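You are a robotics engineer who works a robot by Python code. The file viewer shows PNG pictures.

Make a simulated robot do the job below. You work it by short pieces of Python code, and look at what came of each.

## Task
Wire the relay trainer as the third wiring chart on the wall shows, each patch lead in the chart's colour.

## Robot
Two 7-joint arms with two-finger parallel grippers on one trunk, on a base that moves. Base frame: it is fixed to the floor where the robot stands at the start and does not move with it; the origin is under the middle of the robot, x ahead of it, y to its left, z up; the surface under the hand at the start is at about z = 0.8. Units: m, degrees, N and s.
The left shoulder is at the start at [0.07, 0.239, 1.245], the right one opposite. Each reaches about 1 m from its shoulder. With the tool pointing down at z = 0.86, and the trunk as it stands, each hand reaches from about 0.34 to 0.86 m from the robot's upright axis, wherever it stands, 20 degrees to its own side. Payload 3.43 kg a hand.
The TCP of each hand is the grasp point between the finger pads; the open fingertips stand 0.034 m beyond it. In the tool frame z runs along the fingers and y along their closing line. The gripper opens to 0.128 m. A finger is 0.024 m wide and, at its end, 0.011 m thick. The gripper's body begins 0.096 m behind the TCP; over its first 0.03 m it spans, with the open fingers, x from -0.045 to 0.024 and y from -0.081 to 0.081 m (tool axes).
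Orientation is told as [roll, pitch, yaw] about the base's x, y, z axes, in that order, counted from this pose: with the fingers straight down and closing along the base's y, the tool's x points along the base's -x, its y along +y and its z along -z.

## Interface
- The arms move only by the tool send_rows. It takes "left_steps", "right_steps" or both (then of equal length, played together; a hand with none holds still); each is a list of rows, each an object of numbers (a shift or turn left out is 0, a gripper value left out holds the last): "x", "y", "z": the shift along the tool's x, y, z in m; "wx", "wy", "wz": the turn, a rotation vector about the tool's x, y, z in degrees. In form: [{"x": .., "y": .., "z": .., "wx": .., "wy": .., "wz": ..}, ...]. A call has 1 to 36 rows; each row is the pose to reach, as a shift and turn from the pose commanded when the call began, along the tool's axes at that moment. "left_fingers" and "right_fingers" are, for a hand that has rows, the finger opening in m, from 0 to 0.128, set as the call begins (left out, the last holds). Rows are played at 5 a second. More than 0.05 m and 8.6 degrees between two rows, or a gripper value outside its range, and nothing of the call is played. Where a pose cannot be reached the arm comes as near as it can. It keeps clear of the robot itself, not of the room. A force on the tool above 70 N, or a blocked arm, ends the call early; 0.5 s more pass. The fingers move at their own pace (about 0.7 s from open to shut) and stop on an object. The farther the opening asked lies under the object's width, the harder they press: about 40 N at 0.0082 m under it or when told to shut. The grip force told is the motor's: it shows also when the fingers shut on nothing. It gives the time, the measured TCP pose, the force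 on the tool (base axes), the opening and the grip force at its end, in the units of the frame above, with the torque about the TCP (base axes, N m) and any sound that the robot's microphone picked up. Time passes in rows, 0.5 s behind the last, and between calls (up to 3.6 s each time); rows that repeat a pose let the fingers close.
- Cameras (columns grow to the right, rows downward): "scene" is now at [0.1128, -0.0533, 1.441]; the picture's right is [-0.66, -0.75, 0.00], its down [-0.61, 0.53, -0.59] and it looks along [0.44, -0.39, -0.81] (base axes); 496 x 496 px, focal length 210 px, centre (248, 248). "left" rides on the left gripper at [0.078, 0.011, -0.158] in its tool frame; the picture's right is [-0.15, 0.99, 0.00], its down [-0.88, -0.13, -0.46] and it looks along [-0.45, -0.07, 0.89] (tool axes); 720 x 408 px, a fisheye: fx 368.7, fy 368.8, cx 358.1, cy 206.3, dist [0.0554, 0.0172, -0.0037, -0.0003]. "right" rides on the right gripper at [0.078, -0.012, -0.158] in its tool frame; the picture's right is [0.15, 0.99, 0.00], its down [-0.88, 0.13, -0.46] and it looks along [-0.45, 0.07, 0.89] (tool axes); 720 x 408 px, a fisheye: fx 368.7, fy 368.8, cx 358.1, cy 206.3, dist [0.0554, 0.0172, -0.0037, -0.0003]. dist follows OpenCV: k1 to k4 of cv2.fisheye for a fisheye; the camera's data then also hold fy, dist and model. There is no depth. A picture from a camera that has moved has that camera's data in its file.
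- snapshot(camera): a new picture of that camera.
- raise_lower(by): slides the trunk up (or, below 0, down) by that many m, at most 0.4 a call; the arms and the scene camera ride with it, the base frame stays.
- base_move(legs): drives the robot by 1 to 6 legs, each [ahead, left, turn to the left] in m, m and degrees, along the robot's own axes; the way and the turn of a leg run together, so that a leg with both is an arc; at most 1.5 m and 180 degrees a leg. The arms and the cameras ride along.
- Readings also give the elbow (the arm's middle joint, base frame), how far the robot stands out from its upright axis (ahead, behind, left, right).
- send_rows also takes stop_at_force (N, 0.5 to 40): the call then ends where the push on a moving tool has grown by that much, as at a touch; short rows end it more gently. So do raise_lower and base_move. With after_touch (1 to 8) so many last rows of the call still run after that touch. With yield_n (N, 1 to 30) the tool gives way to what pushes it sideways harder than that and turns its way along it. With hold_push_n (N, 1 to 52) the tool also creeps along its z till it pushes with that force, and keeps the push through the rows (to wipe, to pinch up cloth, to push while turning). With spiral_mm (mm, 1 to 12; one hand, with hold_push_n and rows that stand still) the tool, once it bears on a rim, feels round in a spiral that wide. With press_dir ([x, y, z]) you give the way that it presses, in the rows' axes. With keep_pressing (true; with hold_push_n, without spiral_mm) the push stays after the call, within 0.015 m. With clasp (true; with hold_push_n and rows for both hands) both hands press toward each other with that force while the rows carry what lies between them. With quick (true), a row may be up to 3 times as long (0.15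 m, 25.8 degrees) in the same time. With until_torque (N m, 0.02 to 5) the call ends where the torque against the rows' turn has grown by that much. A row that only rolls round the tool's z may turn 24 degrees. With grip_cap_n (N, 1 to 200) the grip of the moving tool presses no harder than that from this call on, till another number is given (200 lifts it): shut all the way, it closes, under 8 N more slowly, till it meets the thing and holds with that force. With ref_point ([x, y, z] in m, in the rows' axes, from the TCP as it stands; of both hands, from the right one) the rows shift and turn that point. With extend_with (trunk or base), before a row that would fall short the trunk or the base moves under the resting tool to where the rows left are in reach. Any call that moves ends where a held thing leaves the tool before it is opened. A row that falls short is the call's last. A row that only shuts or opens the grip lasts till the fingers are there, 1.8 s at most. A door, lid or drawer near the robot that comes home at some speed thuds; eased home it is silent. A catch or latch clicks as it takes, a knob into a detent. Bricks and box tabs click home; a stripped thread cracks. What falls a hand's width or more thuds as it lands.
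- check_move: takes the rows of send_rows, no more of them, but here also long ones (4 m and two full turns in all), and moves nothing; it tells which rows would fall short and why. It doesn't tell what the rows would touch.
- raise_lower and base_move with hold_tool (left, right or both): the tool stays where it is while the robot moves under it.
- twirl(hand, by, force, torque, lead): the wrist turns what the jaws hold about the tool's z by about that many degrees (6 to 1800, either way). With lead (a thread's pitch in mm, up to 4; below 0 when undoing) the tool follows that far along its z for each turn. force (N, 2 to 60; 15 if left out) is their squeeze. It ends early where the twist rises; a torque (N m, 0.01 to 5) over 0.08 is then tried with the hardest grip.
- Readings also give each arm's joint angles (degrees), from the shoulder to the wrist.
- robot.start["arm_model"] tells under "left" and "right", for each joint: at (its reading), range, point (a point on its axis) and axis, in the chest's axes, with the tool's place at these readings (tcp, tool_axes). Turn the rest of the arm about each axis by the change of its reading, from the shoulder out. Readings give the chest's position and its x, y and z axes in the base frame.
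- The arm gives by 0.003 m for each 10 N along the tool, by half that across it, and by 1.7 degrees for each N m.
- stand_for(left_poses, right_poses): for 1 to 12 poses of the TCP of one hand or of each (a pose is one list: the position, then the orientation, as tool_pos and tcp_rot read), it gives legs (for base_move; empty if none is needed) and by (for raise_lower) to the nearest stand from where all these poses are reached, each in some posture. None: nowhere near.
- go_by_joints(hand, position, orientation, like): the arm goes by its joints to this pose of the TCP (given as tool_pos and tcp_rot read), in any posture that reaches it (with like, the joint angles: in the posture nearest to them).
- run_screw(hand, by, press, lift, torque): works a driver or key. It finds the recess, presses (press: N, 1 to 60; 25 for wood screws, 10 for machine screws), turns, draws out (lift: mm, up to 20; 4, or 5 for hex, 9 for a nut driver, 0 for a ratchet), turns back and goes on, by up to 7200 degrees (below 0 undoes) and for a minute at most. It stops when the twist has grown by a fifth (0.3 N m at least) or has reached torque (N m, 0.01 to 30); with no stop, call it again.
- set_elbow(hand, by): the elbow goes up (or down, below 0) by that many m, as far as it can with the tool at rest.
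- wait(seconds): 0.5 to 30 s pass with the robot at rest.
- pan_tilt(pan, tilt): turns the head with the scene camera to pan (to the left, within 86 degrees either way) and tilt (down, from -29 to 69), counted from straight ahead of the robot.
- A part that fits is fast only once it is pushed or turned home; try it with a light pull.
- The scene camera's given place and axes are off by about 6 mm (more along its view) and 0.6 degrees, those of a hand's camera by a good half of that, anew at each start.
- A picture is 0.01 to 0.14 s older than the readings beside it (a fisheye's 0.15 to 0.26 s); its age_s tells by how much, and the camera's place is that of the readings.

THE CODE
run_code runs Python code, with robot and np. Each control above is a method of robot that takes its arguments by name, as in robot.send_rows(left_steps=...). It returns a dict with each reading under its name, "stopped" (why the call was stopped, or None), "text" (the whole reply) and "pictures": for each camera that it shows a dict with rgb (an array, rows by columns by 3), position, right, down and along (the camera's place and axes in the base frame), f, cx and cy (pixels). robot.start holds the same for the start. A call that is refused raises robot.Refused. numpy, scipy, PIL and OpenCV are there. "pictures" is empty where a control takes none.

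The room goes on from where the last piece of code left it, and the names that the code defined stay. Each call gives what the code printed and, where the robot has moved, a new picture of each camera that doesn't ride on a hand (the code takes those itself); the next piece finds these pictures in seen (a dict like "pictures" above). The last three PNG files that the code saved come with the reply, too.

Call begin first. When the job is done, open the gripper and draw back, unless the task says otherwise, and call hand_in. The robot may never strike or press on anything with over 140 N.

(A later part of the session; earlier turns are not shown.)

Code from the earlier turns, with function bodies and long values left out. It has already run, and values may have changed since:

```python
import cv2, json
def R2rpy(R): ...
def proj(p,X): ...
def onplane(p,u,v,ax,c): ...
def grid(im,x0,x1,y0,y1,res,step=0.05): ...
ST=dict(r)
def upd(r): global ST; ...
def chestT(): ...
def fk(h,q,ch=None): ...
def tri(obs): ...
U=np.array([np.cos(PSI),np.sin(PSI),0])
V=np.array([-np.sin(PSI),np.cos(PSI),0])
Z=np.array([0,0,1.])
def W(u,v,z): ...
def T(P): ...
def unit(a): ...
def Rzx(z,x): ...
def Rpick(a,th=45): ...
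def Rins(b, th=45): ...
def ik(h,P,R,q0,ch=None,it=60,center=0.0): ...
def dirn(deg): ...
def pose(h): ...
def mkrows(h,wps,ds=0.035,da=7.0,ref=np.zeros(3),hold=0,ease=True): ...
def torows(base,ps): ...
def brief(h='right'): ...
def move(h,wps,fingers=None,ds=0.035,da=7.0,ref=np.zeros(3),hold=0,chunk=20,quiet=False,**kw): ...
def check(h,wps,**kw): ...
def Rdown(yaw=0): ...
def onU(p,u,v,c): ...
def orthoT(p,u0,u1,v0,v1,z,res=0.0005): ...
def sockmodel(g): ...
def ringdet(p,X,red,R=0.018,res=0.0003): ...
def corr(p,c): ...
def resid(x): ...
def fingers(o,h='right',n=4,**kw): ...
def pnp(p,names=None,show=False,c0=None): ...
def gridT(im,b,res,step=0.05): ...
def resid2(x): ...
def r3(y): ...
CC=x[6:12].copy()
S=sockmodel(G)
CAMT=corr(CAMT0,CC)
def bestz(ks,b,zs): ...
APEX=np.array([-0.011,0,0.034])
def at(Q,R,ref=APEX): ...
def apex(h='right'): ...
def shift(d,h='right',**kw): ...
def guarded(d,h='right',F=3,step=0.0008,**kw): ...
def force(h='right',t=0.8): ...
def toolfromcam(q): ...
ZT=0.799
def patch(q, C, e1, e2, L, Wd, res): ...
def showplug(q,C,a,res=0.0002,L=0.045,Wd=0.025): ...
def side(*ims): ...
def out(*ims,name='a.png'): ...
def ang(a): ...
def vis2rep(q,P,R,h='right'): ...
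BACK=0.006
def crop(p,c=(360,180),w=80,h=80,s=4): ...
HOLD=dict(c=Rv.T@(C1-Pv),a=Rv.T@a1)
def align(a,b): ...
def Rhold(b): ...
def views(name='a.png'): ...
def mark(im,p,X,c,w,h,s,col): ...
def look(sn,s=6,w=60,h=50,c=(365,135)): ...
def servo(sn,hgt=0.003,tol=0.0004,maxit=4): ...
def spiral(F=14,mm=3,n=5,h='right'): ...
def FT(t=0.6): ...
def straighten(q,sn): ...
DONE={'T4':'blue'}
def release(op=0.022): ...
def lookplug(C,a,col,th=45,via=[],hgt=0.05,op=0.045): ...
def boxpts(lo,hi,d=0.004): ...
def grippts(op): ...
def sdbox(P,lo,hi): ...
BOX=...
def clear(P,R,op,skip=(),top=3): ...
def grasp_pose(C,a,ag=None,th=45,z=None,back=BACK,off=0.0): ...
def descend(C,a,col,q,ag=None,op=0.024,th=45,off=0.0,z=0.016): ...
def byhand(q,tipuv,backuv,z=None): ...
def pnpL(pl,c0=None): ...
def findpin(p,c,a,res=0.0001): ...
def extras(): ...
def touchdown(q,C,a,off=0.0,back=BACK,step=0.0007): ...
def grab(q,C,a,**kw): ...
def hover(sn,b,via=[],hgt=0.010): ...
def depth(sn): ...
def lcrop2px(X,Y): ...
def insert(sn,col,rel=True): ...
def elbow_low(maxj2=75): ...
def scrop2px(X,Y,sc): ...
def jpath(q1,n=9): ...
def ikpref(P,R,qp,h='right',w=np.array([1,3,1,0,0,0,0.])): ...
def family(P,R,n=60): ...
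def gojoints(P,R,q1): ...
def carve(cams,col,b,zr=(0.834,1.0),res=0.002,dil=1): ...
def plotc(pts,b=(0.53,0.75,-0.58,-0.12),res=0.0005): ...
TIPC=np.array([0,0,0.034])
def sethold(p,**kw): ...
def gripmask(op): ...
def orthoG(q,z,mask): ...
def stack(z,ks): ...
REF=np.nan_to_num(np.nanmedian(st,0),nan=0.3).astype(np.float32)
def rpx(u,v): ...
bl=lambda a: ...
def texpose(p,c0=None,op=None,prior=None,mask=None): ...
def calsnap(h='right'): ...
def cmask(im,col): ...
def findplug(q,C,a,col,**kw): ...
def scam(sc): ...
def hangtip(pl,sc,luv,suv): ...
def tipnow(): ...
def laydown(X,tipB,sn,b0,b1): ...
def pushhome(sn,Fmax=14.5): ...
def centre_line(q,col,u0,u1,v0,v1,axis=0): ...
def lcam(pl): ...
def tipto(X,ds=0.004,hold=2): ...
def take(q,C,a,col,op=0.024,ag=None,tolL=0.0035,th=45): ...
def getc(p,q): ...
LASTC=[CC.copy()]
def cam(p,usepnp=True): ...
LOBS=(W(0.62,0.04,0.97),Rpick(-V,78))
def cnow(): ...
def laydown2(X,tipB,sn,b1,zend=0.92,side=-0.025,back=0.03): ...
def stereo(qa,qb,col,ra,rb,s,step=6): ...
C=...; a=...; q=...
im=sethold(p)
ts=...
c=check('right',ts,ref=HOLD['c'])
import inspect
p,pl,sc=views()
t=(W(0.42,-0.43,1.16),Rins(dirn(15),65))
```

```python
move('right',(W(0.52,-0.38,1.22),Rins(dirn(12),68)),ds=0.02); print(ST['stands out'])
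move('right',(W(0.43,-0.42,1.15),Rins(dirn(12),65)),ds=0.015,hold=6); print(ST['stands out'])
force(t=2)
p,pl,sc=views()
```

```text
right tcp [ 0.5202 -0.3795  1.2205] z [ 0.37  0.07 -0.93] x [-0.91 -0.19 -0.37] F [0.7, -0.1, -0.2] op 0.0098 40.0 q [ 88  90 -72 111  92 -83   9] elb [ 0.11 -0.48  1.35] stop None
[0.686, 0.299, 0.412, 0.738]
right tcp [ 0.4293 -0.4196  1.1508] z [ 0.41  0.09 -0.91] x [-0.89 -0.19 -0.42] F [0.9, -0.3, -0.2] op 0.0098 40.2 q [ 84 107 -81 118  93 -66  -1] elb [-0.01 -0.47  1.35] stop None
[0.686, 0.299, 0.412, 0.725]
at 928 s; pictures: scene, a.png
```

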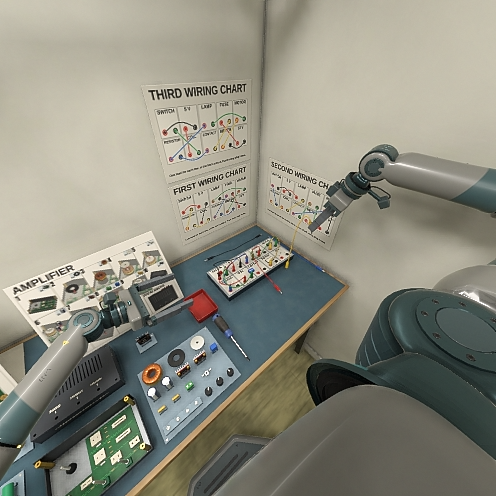

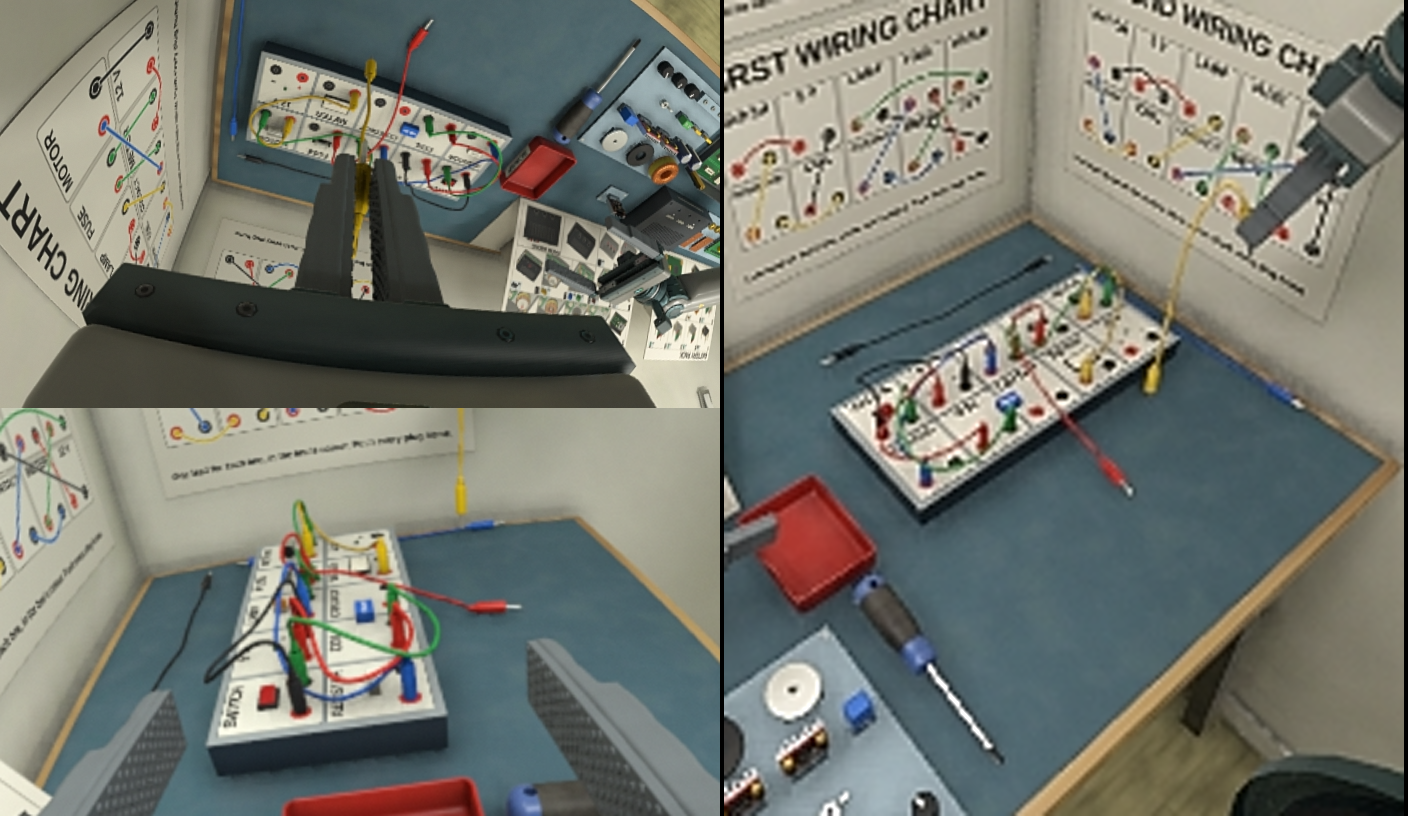

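```python
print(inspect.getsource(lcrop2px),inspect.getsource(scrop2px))
X=hangtip(pl,sc,(461,528),(1149,403))
im=crop(p,(360,175),50,60,6); mark(im,CAMT,HOLD['tip'],(360,175),50,60,6,(255,0,255)); mark(im,CAMT,HOLD['c']-0.023*HOLD['a'],(360,175),50,60,6,(255,0,255))
out(im,crop(sc,(318,225),30,30,12))
```

```text
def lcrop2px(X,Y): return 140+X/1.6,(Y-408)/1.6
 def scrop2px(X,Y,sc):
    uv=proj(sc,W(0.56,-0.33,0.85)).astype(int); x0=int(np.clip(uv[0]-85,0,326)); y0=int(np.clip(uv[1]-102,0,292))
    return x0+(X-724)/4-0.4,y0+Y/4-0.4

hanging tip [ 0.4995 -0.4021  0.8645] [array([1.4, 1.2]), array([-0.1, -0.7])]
at 928 s; pictures: a.png
```

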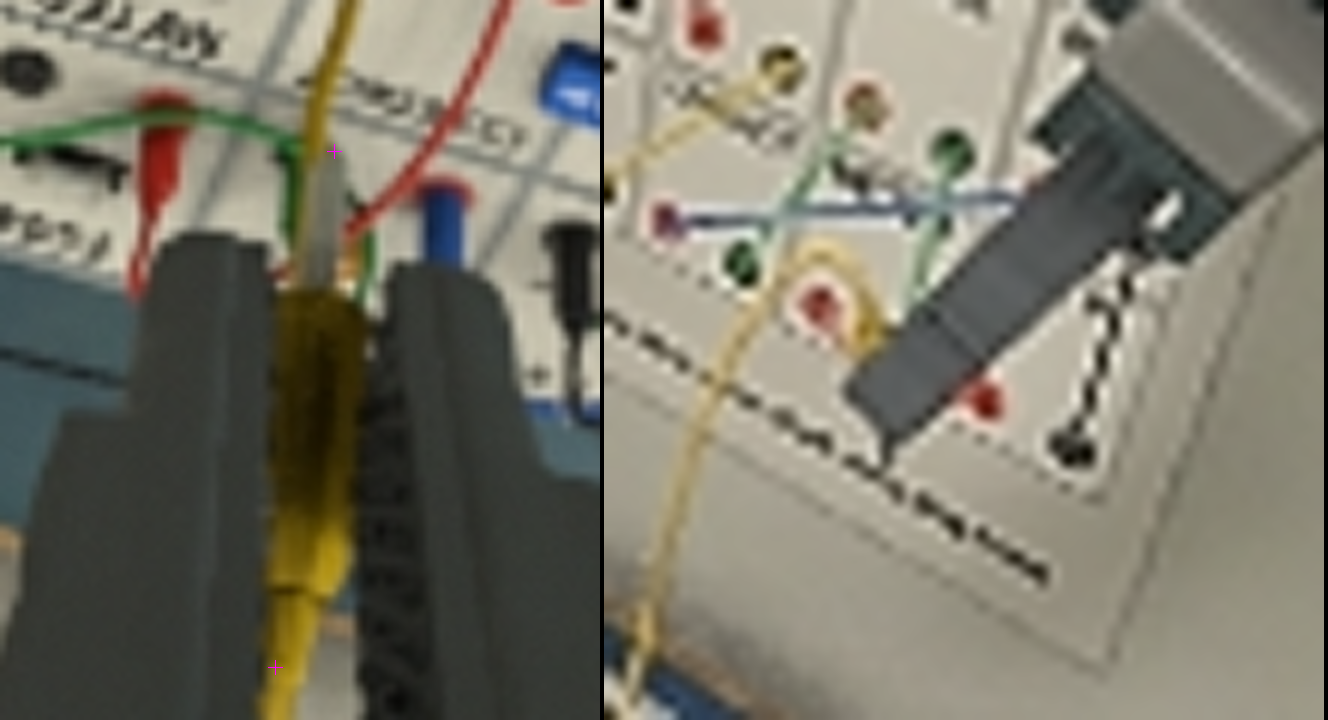

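```python
for s in (0.031,0.015,-0.015,-0.023): print(s,proj(CAMT,HOLD['c']+s*HOLD['a']).round(1))
tipB=W(0.425,-0.435,ZT); sn='T7'
d=unit(np.r_[(S[sn]-tipB)[:2],0]); A=cnow()+np.r_[(tipB-X)[:2],0]; zt=A[2]-(X[2]-ZT); A[2]=0
Ra=pose('right')[1]
via=[at(A+(zt+0.03)*Z,Ra,HOLD['c']),at(A+(zt+0.008)*Z,Ra,HOLD['c'])]
print(T(A),zt,check('right',via,ref=HOLD['c']))
Rb=Rhold(dirn(12))
via2=[at(A+(zt-0.002)*Z+0.005*d,Ra,HOLD['c']),at(A+(zt-0.02)*Z+0.05*d,Ra,HOLD['c']),at(W(0.50,-0.47,0.99),Rins(dirn(12),55),HOLD['c']),at(W(0.56,-0.465,0.945),Rb,HOLD['c'])]
print(check('right',via+via2,ref=HOLD['c']))
```

```text
0.031 [365.  139.7]
0.015 [362.4 163.5]
-0.015 [356.9 212. ]
-0.023 [355.4 225.7]
[ 0.3761 -0.4481  0.    ] 1.0581864284227984 every row is in reach
every row is in reach
at 928 s; pictures: scene
```

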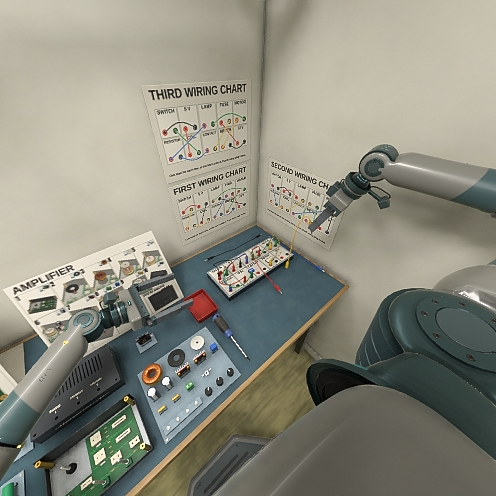

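```python
tR=(W(0.46,-0.27,1.19),Rins(dirn(10),65))
cR=tR[0]+tR[1]@HOLD['c']; yR=tR[1][:,1]; print(T(cR),T(yR))
RL=Rpick(-unit(yR),98); camL=np.array([0.078,0.011,-0.158])
PL=cR+0.26*yR-RL@camL; print(T(PL))
print(check('right',tR)); print(check('left',[(W(0.55,0.02,1.08),Rpick(-V,88)),(PL,RL)]))
```

```text
[ 0.4813 -0.2663  1.1627] [-0.1736  0.9848  0.    ]
[ 0.476  -0.1731  1.1075]
every row is in reach
every row is in reach
at 928 s; pictures: scene
```

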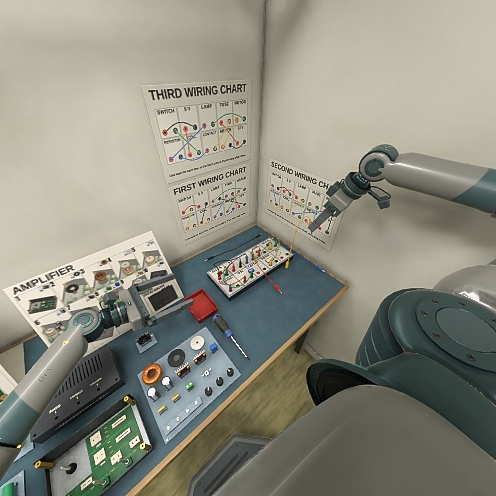

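```python
tR=(tR[0]+0.03*Z,tR[1]); PL=PL+0.03*Z
move('right',[(W(0.44,-0.40,1.21),tR[1]),tR],ds=0.015)
move('left',[(W(0.55,0.02,1.10),Rpick(-V,88)),(PL,RL)],ds=0.025,hold=5)
force(t=1.5)
pl=calsnap('left'); P,R=pose('right')
# rectify the side view into the right tool's x-z plane
def sideview(pl,res=0.0001):
    P,R=pose('right'); xs=np.arange(-0.05,0.04,res); zs=np.arange(-0.02,0.075,res)
    XX,ZZ=np.meshgrid(xs,zs); Xw=P+XX[...,None]*R[:,0]+ZZ[...,None]*R[:,2]
    uv=proj(pl,Xw.reshape(-1,3)).reshape(XX.shape+(2,)).astype(np.float32)
    im=cv2.remap(pl['rgb'],uv[...,0],uv[...,1],cv2.INTER_CUBIC)
    f=lambda p:(int(round((p[0]-xs[0])/res)),int(round((p[2]-zs[0])/res)))
    for s in (0.031,0.015,-0.015,-0.023): cv2.drawMarker(im,f(HOLD['c']+s*HOLD['a']),(255,0,255),cv2.MARKER_CROSS,14,1)
    for x in (-0.012,0.012): cv2.drawMarker(im,f([x,0,0.034]),(0,255,255),cv2.MARKER_CROSS,14,1)
    return im
out(pl['rgb'],sideview(pl))
```

```text
right tcp [ 0.4607 -0.2699  1.2202] z [ 0.41  0.08 -0.91] x [-0.89 -0.16 -0.42] F [0.0, -0.1, -0.7] op 0.0097 40.0 q [ 84  93 -66 134  90 -81  32] elb [ 0.1  -0.48  1.35] stop None
left tcp [ 0.4751 -0.1726  1.1348] z [ 0.17 -0.98  0.14] x [-0.03  0.14  0.99] F [-0.7, -0.7, 1.0] op 0.1279 0.0 q [  32   -5  -63   98 -126   18  -24] elb [0.32 0.36 0.99] stop None
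at 938 s; pictures: scene, a.png
```

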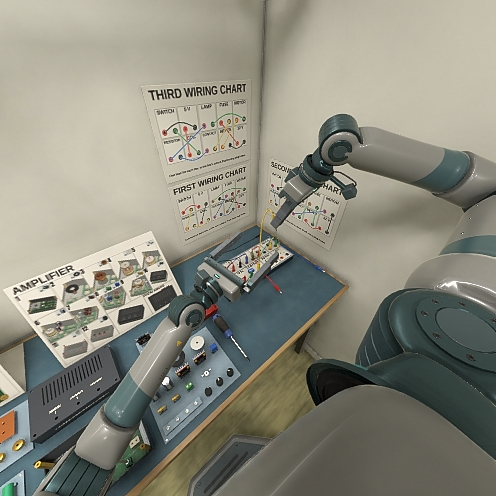

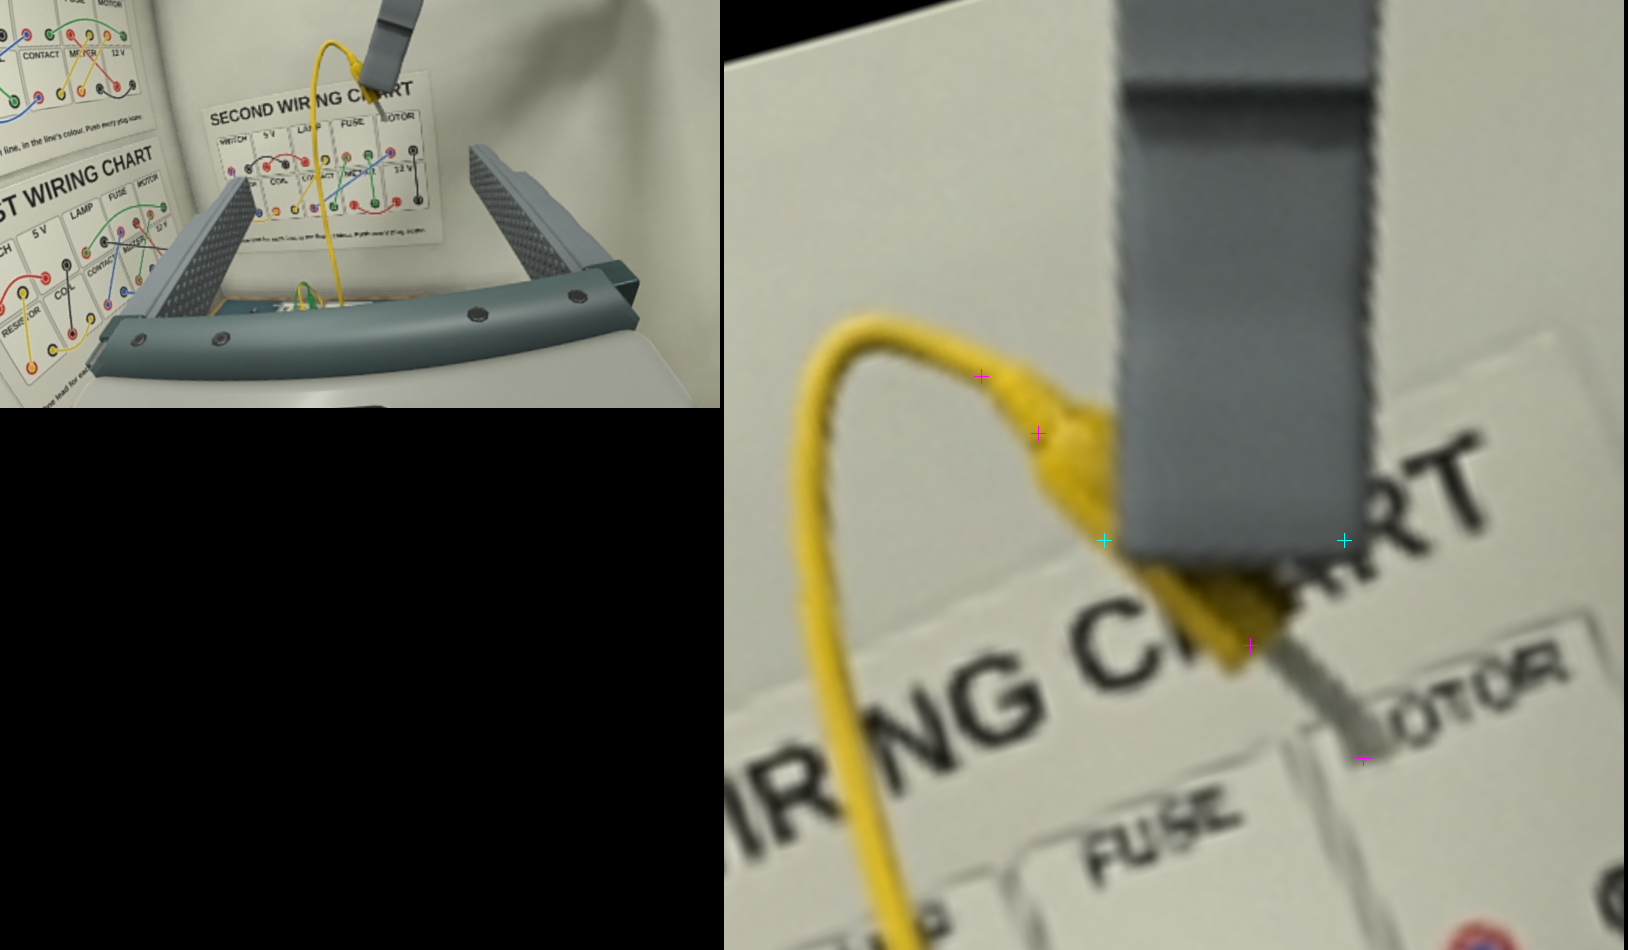

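```python
move('left',[(W(0.55,0.02,1.10),Rpick(-V,88)),LOBS],ds=0.025,hold=2)
move('right',[(W(0.43,-0.42,1.18),Rins(dirn(12),65))]+via[:1],ds=0.012,hold=5,ref=HOLD['c'])
force(t=1.5)
p,pl,sc=views()
```

```text
left tcp [0.6184 0.0415 0.9712] z [-0.   -0.98 -0.21] x [ 0.01 -0.21  0.98] F [-0.3, 0.3, 0.1] op 0.1279 0.0 q [ 42  16 -60  78 -66  42 -75] elb [0.38 0.51 1.04] stop None
right tcp [ 0.3538 -0.4534  1.1155] z [ 0.41  0.08 -0.91] x [-0.89 -0.19 -0.42] F [0.3, 0.3, -0.6] op 0.0097 39.7 q [ 84 117 -89 120  95 -60 -11] elb [-0.08 -0.45  1.36] stop None
at 951 s; pictures: scene, a.png
```

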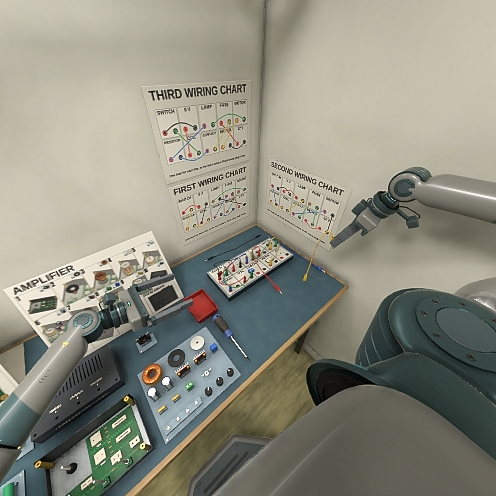

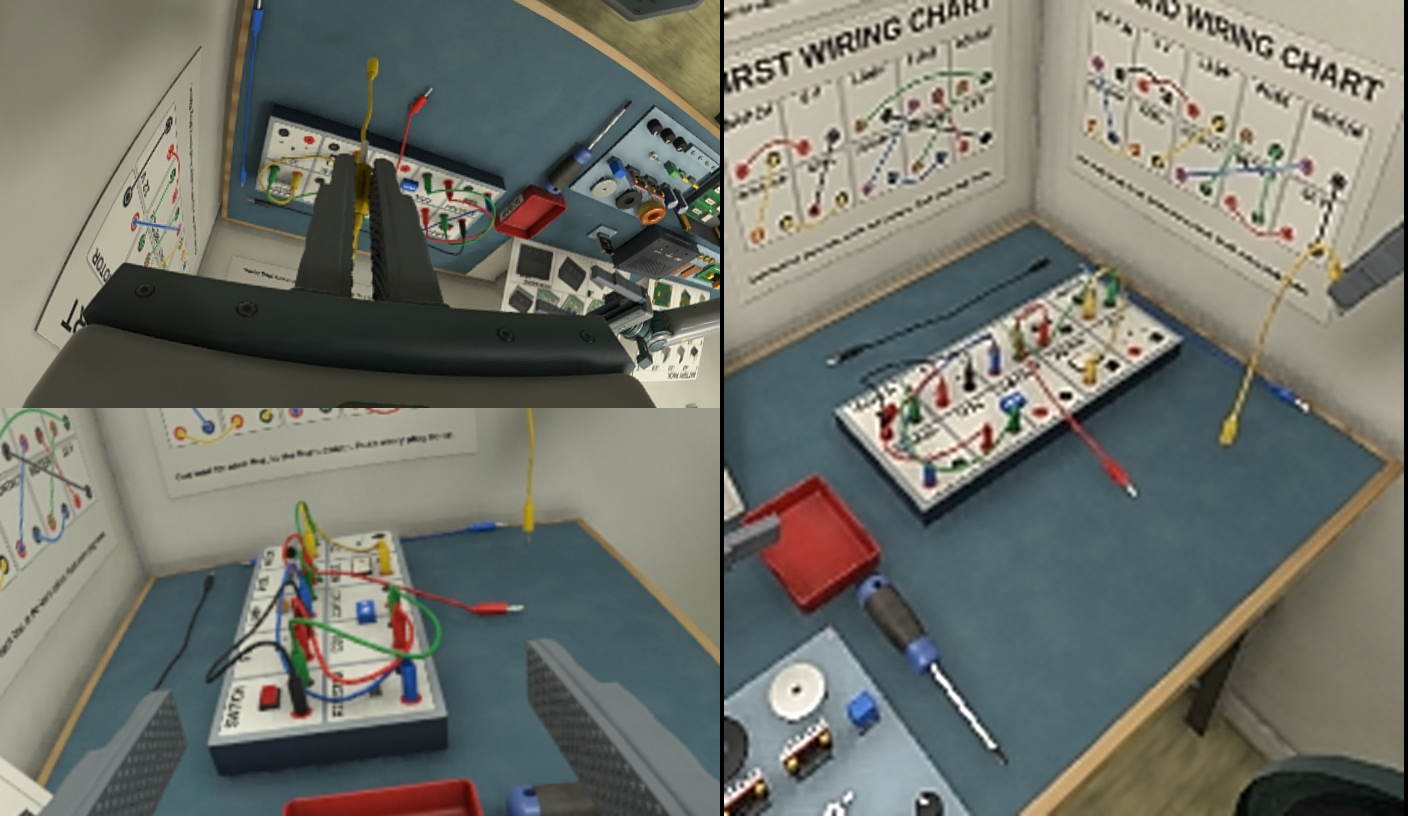

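```python
via2=[at(A+(zt-0.002)*Z+0.005*d,Ra,HOLD['c']),at(A+(zt-0.025)*Z+0.05*d-0.005*V,Ra,HOLD['c']),at(W(0.485,-0.47,0.985),Rins(dirn(12),57),HOLD['c']),at(W(0.56,-0.465,0.935),Rb,HOLD['c'])]
move('right',via[1:]+via2,ds=0.010,da=3,ref=HOLD['c'],hold=2)
p,pl,sc=views()
```

```text
right tcp [ 0.5314 -0.4711  0.9543] z [ 0.69  0.15 -0.7 ] x [-0.69 -0.15 -0.71] F [0.8, 0.7, -0.2] op 0.0097 40.4 q [  81   92 -117   94  125  -11  -44] elb [ 0.09 -0.48  1.32] stop None
at 958 s; pictures: scene, a.png
```

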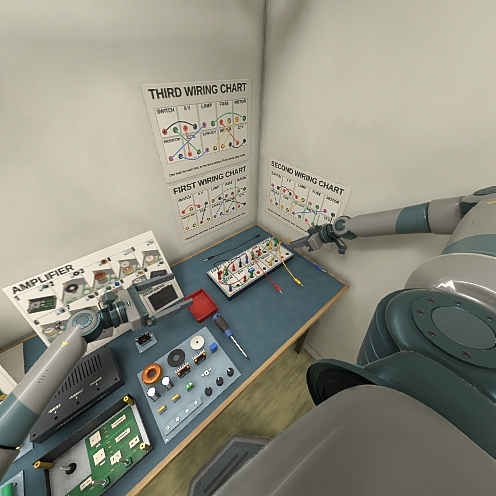

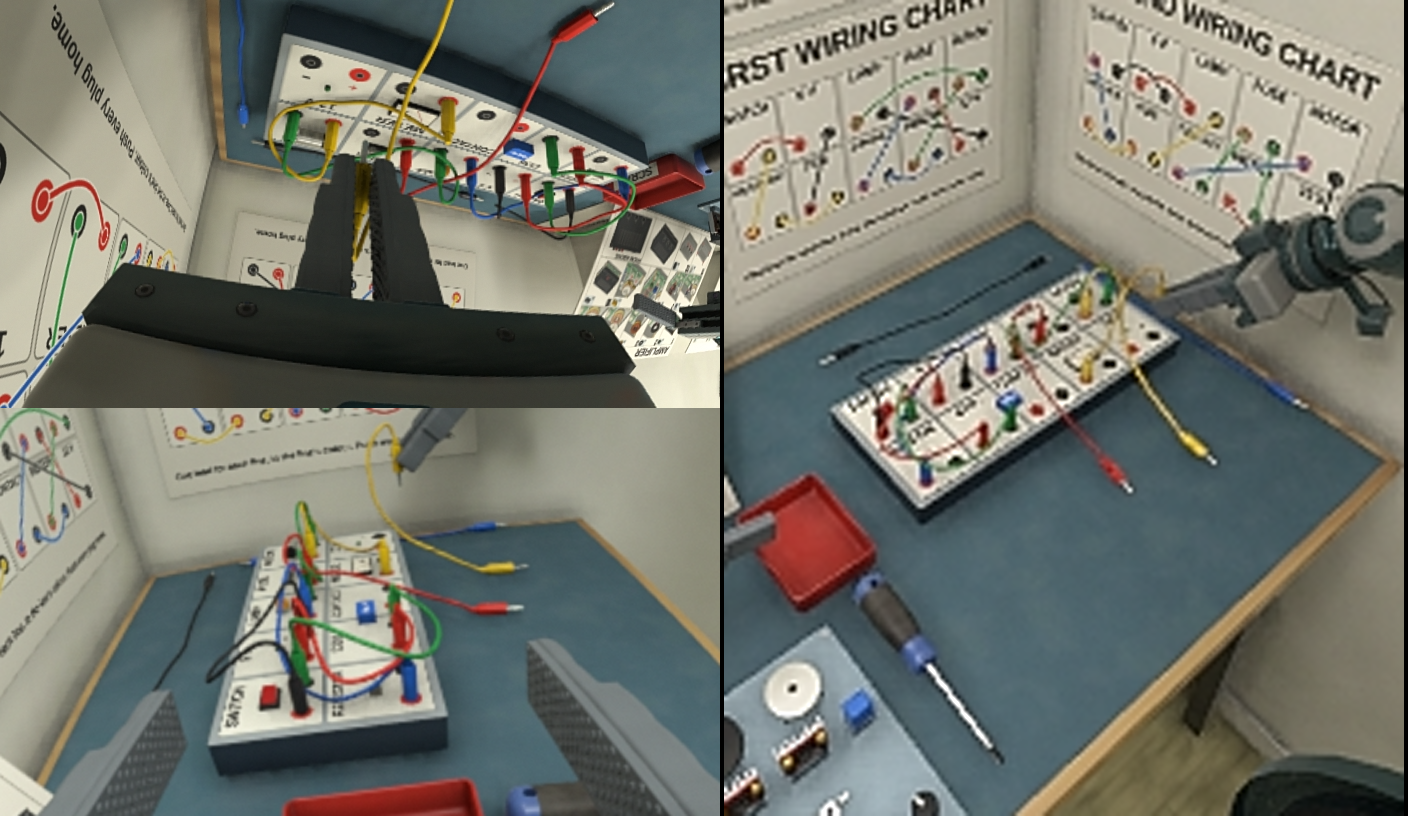

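```python
R=Rhold(dirn(8)); s=S['T7']
print(clear(*at(s-0.012*Z,R,HOLD['tip']),0.022,skip=('trainer',),top=4))
move('right',[at(W(0.615,-0.455,0.885),R,HOLD['tip']),at(W(0.648,-0.439,0.856),R,HOLD['tip'])],ds=0.010,da=3,ref=HOLD['c'],hold=2)
p,pl,sc=views()
```

```text
[(9.5, 'finger', 'T8'), (9.9, 'finger', 'T6'), (13.1, 'finger', 'meter'), (17.1, 'finger', 'motor')]
right tcp [ 0.6191 -0.4437  0.9058] z [ 0.7   0.1  -0.71] x [-0.7  -0.1  -0.71] F [-0.2, -0.1, 0.1] op 0.0097 40.2 q [  81   77 -124   85   99   -2   -7] elb [ 0.2  -0.47  1.3 ] stop None
at 962 s; pictures: scene, a.png
```

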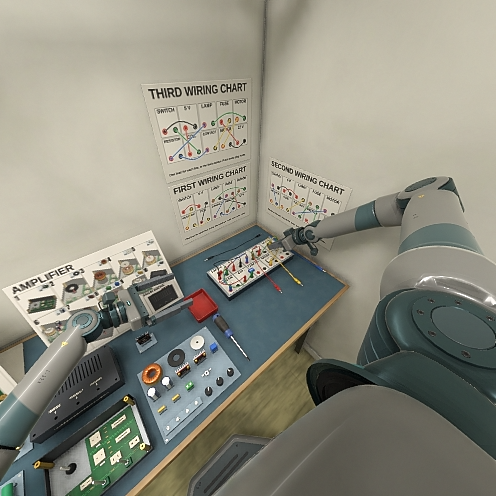

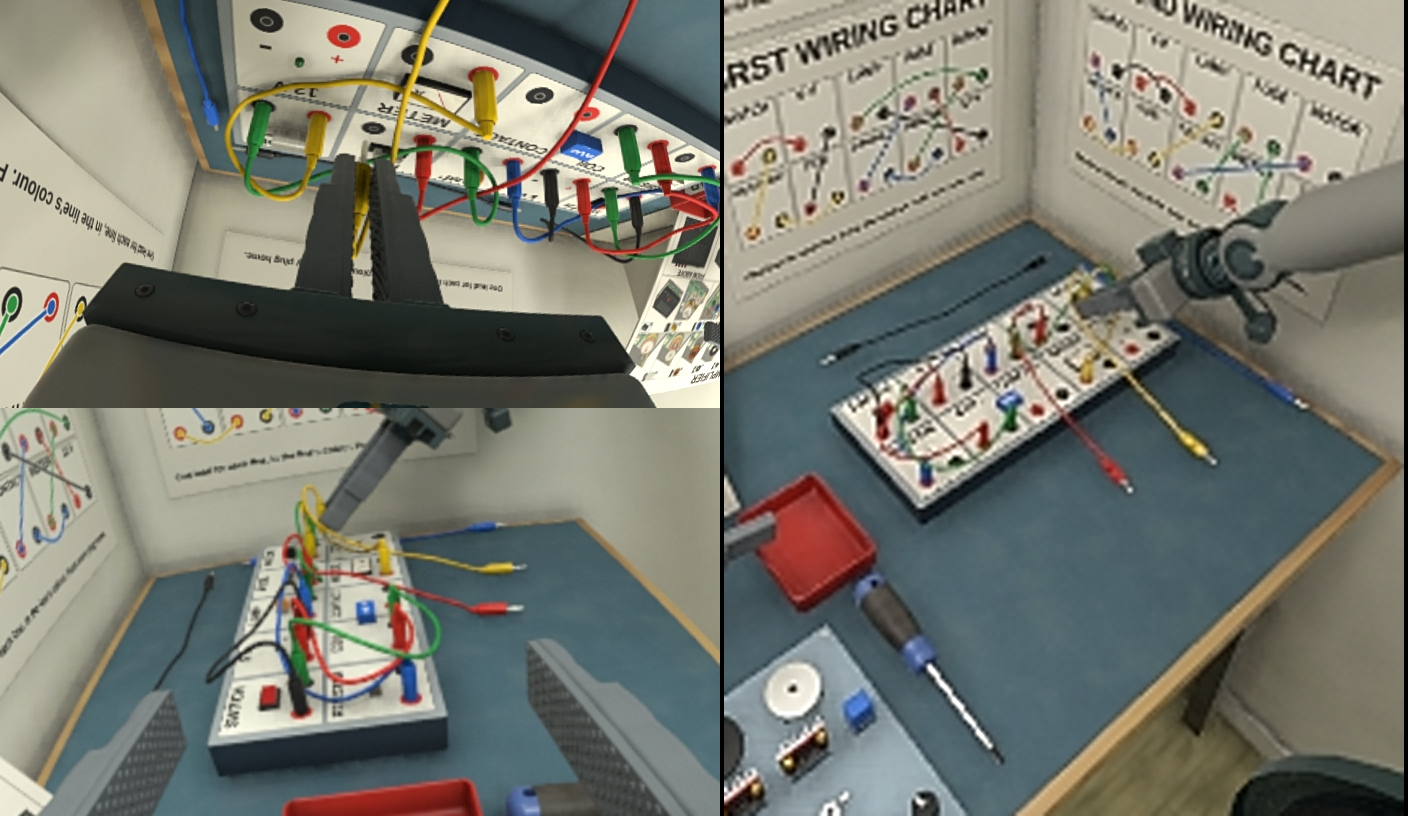

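```python
move('right',[at(W(0.655,-0.436,0.841),R,HOLD['tip']),at(s+0.007*Z-0.002*U,R,HOLD['tip'])],ds=0.004,da=3,ref=HOLD['c'],hold=3)
q,tip,ax,im=servo('T7',0.003,tol=0.0005); out(q['rgb'],im)
```

```text
right tcp [ 0.6366 -0.4358  0.8881] z [ 0.7   0.1  -0.71] x [-0.7  -0.1  -0.71] F [-0.7, -0.2, -0.7] op 0.0097 39.8 q [  73   75 -115   82   84   -3    8] elb [ 0.21 -0.46  1.29] stop None
Traceback (most recent call last):
  File "code29", line 5, in servo
    q,tip,ax,im=look(sn); d=S[sn]+hgt*Z-tip
                ~~~~^^^^
  File "code28", line 6, in look
    p=calsnap(); q,n=cam(p); Pv,Rv=toolfromcam(q)
                     ~~~^^^
  File "code108", line 9, in cam
    q,n,e=texpose(p,c0=c0)
          ~~~~~~~^^^^^^^^^
  File "code75", line 28, in texpose
    r=cv2.matchTemplate(g[y0:y+HP+SR+1,x0:x+HP+SR+1],Rb[y-HP:y+HP+1,x-HP:x+HP+1],cv2.TM_CCOEFF_NORMED)
cv2.error: OpenCV(4.12.0) /io/opencv/modules/imgproc/src/templmatch.cpp:1168: error: (-215:Assertion failed) (depth == CV_8U || depth == CV_32F) && type == _templ.type() && _img.dims() <= 2 in function 'matchTemplate'
at 964 s; pictures: scene
```

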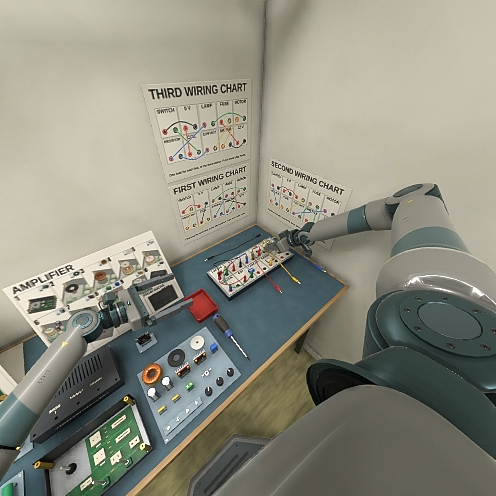

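```python
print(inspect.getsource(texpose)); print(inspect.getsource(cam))
import types,builtins,dis
used=set()
def names(co):
    for ins in dis.get_instructions(co):
        if ins.opname=='LOAD_GLOBAL': used.add(ins.argval)
    for c in co.co_consts:
        if isinstance(c,types.CodeType): names(c)
for k,v in list(globals().items()):
    if isinstance(v,types.FunctionType) and v.__code__.co_filename.startswith('code'): names(v.__code__)
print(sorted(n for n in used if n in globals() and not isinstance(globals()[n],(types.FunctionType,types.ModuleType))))
import linecache
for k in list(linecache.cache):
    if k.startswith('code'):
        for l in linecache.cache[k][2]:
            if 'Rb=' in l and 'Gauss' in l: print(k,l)
```

```text
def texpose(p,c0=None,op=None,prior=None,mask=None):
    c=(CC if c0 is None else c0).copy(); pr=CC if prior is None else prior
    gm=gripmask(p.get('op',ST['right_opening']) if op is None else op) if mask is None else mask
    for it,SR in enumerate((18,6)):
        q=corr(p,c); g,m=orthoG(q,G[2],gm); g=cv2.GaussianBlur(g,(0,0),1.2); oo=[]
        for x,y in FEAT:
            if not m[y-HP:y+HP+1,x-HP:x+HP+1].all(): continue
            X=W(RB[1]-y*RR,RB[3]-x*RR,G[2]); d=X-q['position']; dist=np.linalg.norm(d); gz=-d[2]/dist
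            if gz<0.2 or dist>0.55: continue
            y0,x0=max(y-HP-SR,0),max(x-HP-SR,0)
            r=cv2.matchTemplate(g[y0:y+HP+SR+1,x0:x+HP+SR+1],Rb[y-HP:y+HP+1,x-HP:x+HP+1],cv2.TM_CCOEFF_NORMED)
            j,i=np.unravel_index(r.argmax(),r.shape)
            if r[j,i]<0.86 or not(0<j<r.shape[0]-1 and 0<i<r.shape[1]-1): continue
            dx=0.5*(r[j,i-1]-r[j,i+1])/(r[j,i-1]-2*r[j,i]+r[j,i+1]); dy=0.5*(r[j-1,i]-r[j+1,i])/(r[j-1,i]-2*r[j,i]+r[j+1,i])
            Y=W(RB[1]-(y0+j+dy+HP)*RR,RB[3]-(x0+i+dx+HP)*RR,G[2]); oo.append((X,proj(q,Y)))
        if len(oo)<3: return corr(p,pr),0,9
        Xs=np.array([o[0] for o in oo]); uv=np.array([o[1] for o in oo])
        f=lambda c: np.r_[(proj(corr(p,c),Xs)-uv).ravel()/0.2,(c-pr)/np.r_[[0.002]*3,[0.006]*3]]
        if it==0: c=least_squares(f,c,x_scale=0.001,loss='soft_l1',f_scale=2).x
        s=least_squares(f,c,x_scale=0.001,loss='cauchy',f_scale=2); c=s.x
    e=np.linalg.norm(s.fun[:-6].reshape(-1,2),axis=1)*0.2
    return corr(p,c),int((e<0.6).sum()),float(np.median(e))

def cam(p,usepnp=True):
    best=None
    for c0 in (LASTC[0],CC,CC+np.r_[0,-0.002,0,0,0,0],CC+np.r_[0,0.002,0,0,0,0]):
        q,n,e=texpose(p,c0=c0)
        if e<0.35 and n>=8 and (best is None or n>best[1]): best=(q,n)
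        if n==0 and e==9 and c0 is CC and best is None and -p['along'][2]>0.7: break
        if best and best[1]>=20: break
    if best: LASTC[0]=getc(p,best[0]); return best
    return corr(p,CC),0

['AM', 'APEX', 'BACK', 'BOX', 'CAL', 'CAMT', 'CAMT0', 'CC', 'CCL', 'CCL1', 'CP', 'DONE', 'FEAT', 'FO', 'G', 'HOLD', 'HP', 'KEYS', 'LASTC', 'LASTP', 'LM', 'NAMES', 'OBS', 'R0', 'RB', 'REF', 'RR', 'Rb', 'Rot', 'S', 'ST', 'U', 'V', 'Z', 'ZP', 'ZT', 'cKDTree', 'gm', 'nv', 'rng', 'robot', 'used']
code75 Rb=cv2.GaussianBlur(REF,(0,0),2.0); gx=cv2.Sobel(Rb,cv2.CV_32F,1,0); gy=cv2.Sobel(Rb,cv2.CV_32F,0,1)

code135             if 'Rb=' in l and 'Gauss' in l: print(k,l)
at 964 s; pictures: none, as the robot has not moved
```

```python
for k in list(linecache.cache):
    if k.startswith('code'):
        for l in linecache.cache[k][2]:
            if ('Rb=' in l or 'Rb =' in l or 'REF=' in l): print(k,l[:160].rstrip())
Rb=cv2.GaussianBlur(REF,(0,0),2.0)
q,tip,ax,im=look('T7'); print(texpose(calsnap(),c0=LASTC[0])[1:]); out(q['rgb'],im)
```

```text
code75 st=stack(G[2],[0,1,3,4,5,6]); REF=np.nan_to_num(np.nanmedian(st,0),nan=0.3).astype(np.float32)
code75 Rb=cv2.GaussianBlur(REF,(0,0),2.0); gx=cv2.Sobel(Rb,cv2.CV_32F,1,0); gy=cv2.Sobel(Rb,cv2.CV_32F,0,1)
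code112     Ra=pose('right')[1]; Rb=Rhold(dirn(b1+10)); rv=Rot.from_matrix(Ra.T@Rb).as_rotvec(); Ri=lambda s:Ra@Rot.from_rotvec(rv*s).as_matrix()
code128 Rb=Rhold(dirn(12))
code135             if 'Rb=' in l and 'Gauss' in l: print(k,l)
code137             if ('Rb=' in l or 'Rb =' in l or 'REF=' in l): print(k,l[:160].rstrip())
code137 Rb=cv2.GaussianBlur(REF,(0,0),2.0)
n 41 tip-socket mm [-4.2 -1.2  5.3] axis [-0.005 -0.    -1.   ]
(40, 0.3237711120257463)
at 964 s; pictures: a.png
```

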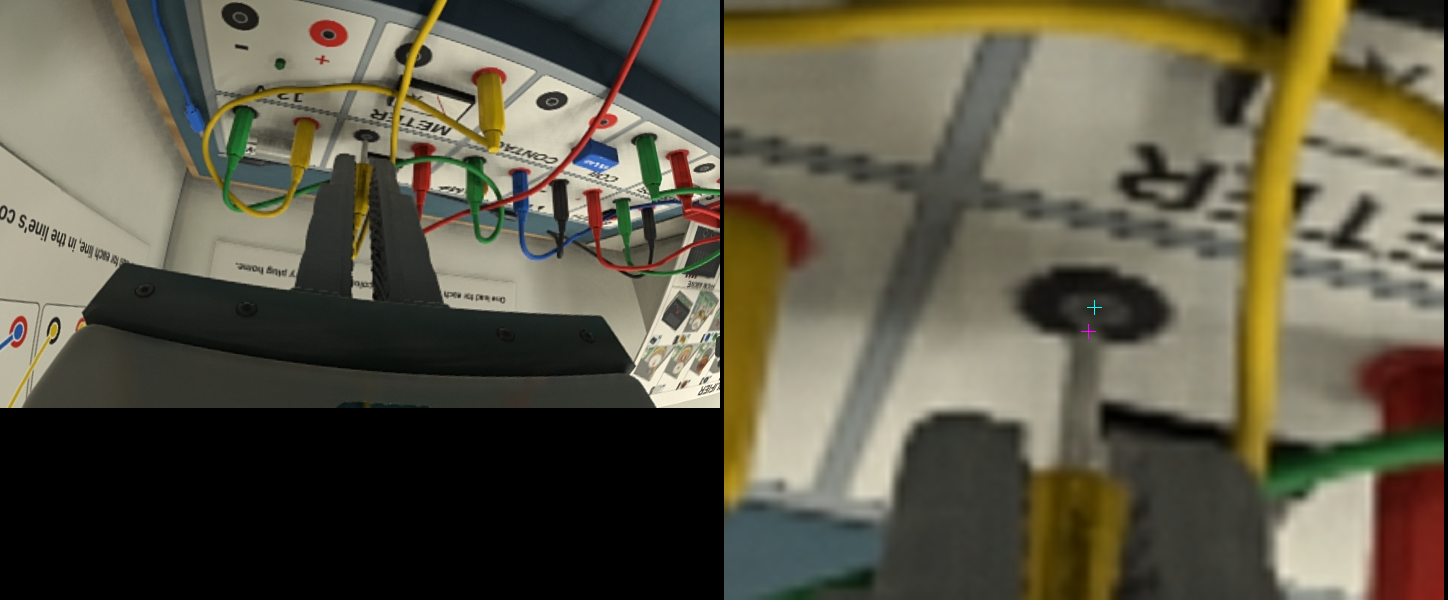

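```python
q,tip,ax,im=servo('T7',0.003,tol=0.0005)
r=guarded(-0.0125*Z,F=7,step=0.0007)
dd,n,q=depth('T7'); print(dd,n,FT(0.5))
q,tip,ax,im2=look('T7'); out(im,im2)
```

```text
n 38 tip-socket mm [-4.2 -1.2  5.3] axis [-0.005 -0.001 -1.   ]
n 37 tip-socket mm [-0.1 -0.7  3.3] axis [-0.005 -0.002 -1.   ]
n 0 tip-socket mm [2.9 1.9 4.7] axis [-0.001 -0.001 -1.   ]
n 37 tip-socket mm [-3.3 -1.7  1.4] axis [-0.004 -0.002 -1.   ]
  guarded: [] moved [ 0.0001  0.0021 -0.0124] F [-0.6, 0.6, 3.2]
[-0.0666 -0.012  -7.0617] 32 [-1.6  0.2  3.2]
n 31 tip-socket mm [-0.1 -0.  -9. ] axis [-0.002 -0.002 -1.   ]
at 972 s; pictures: scene, a.png
```

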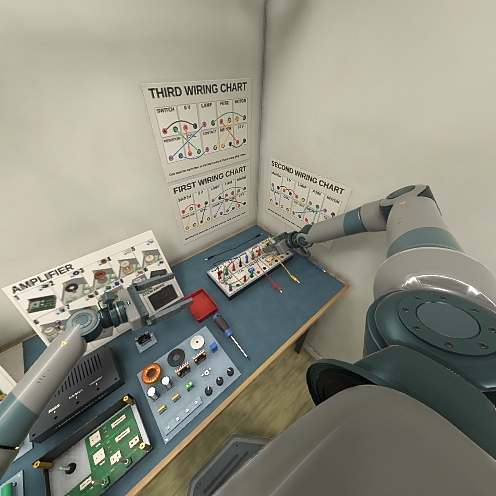

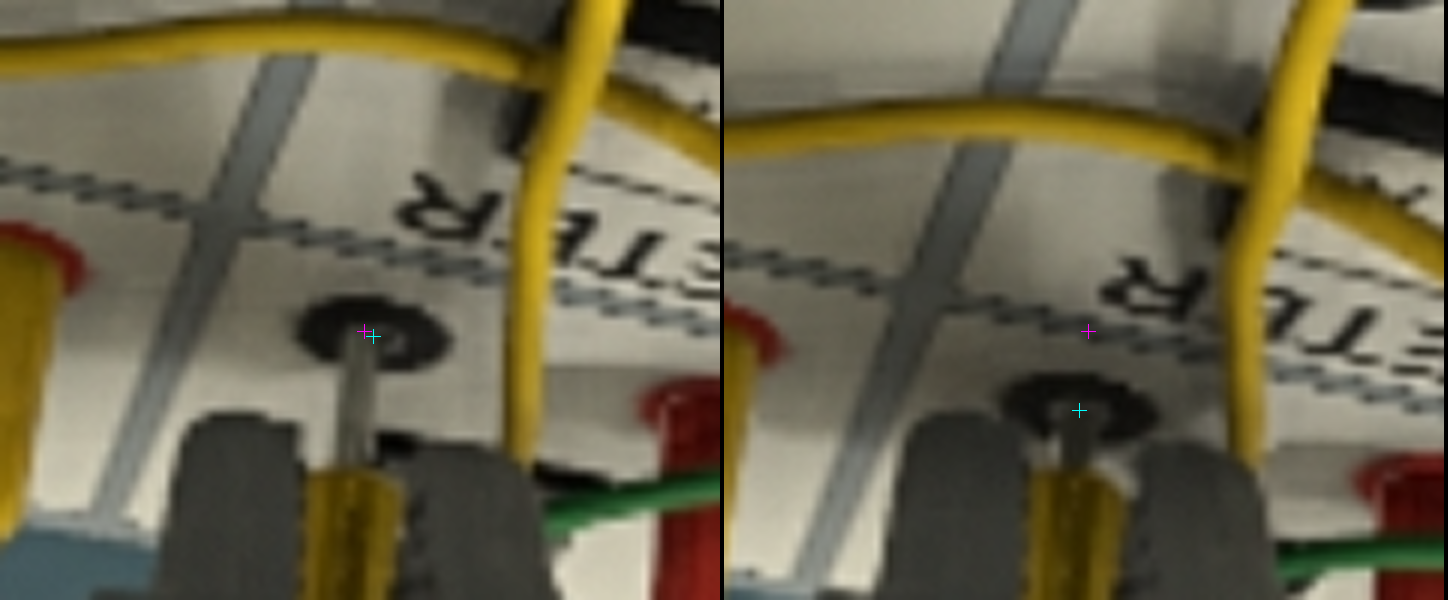

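```python
pp=calsnap()
for sg in (1.2,1.6,2.0):
    Rb=cv2.GaussianBlur(REF,(0,0),sg); print(sg,texpose(pp,c0=LASTC[0])[1:])
Rb=cv2.GaussianBlur(REF,(0,0),2.0)
shift(-0.0025*Z,hold=3,quiet=True,ds=0.001); print(FT(0.6),extras()); dd,n,q=depth('T7'); print(dd,n)
shift(0.001*Z,hold=3,quiet=True,ds=0.001); print(FT(0.6)); dd,n,q=depth('T7'); print(dd,n); Pv0,Rv0=toolfromcam(q); tipW=Pv0+Rv0@HOLD['tip']
im1=look('T7')[3]
fingers(0.018,n=4); print(FT(0.6))
im2=look('T7')[3]; out(im1,im2)
```

```text
1.2 (31, 0.3080072131573266)
1.6 (30, 0.35442243309259924)
2.0 (32, 0.36038311077482926)
[-2.3  0.1  4.2] []
[ 2.0155  1.0955 -8.6003] 0
[-1.3  0.2  2.1]
[ 1.9537  1.0795 -8.5697] 0
n 0 tip-socket mm [ 2.   1.1 -8.6] axis [-0. -0. -1.]
[-0.3 -0.4  0.3]
n 28 tip-socket mm [  0.5  -0.5 -11.5] axis [-0.004 -0.002 -1.   ]
at 978 s; pictures: scene, a.png
```

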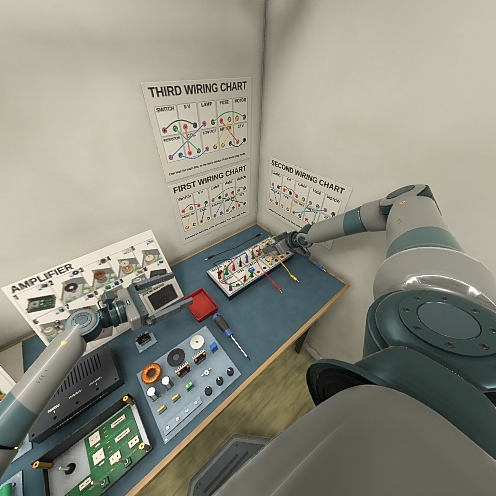

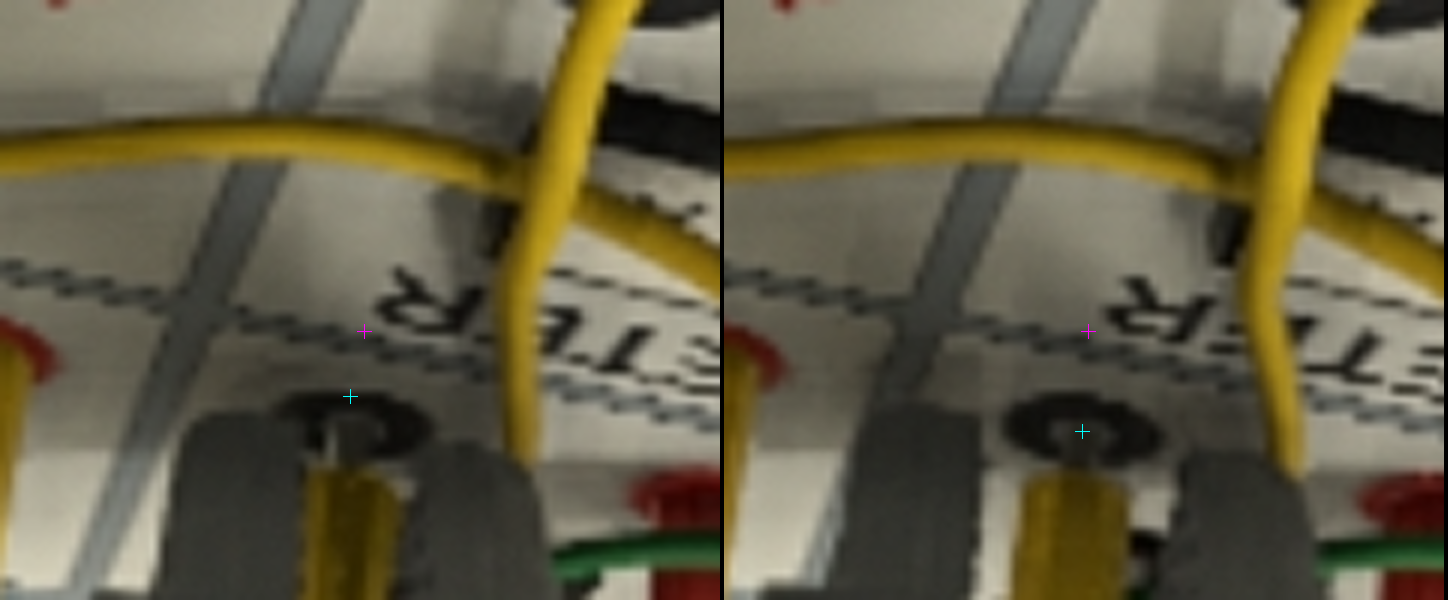

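```python
Rb=cv2.GaussianBlur(REF,(0,0),1.2)
def cam(p,usepnp=True):
    best=None
    for c0 in (LASTC[0],CC,CC+np.r_[0,-0.002,0,0,0,0],CC+np.r_[0,0.002,0,0,0,0]):
        q,n,e=texpose(p,c0=c0)
        if ((e<0.35 and n>=8) or (e<0.45 and n>=20)) and (best is None or n>best[1]): best=(q,n)
        if n==0 and e==9 and c0 is CC and best is None and -p['along'][2]>0.7: break
        if best and best[1]>=20: break
    if best: LASTC[0]=getc(p,best[0]); return best
    return corr(p,CC),0
dd,n,q=depth('T7'); print(dd,n); z0=-0.0112
shift(0.0055*Z-np.array(W(dd[0],dd[1],0)-W(0,0,0))*1e-3,hold=3,quiet=True,ds=0.002)
fingers(0.0,n=6); print(FT(0.6),ST['right_opening'])
dd,n,q=depth('T7'); print(dd,n); Pv,Rv=toolfromcam(q)
tipT=Rv.T@(S['T7']+z0*Z-Pv); aT=Rv.T@(-Z); HOLD=dict(tip=tipT,a=aT,c=tipT-0.031*aT); print(HOLD)
im1=look('T7')[3]
dz,snapped,q=pushhome('T7'); im2=crop(q,(365,150),60,50,6); out(im1,im2)
```

```text
[  0.463   -0.4918 -11.5153] 31
[ 0.5 -0.8 -0. ] 0.0096
[ 0.1958  0.0452 -6.2899] 34
{'tip': array([0.0175, 0.0001, 0.0591]), 'a': array([ 0.7028, -0.0012,  0.7113]), 'c': array([-0.0043,  0.0001,  0.0371])}
n 34 tip-socket mm [  0.    0.  -11.2] axis [ 0.  0. -1.]
  push: -11.5/5N -12.1/7N -12.7/9N -13.2/11N -13.8/12N -17.4/9N* -17.7/11N -17.7/14N -17.8/17N snap True lat [0.2 0. ] [-3.2 -1.  17.2] n 30
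  unloaded [-0.6 -0.8  4.2] [  0.1  -0.  -17.7]
at 996 s; pictures: scene, a.png
```

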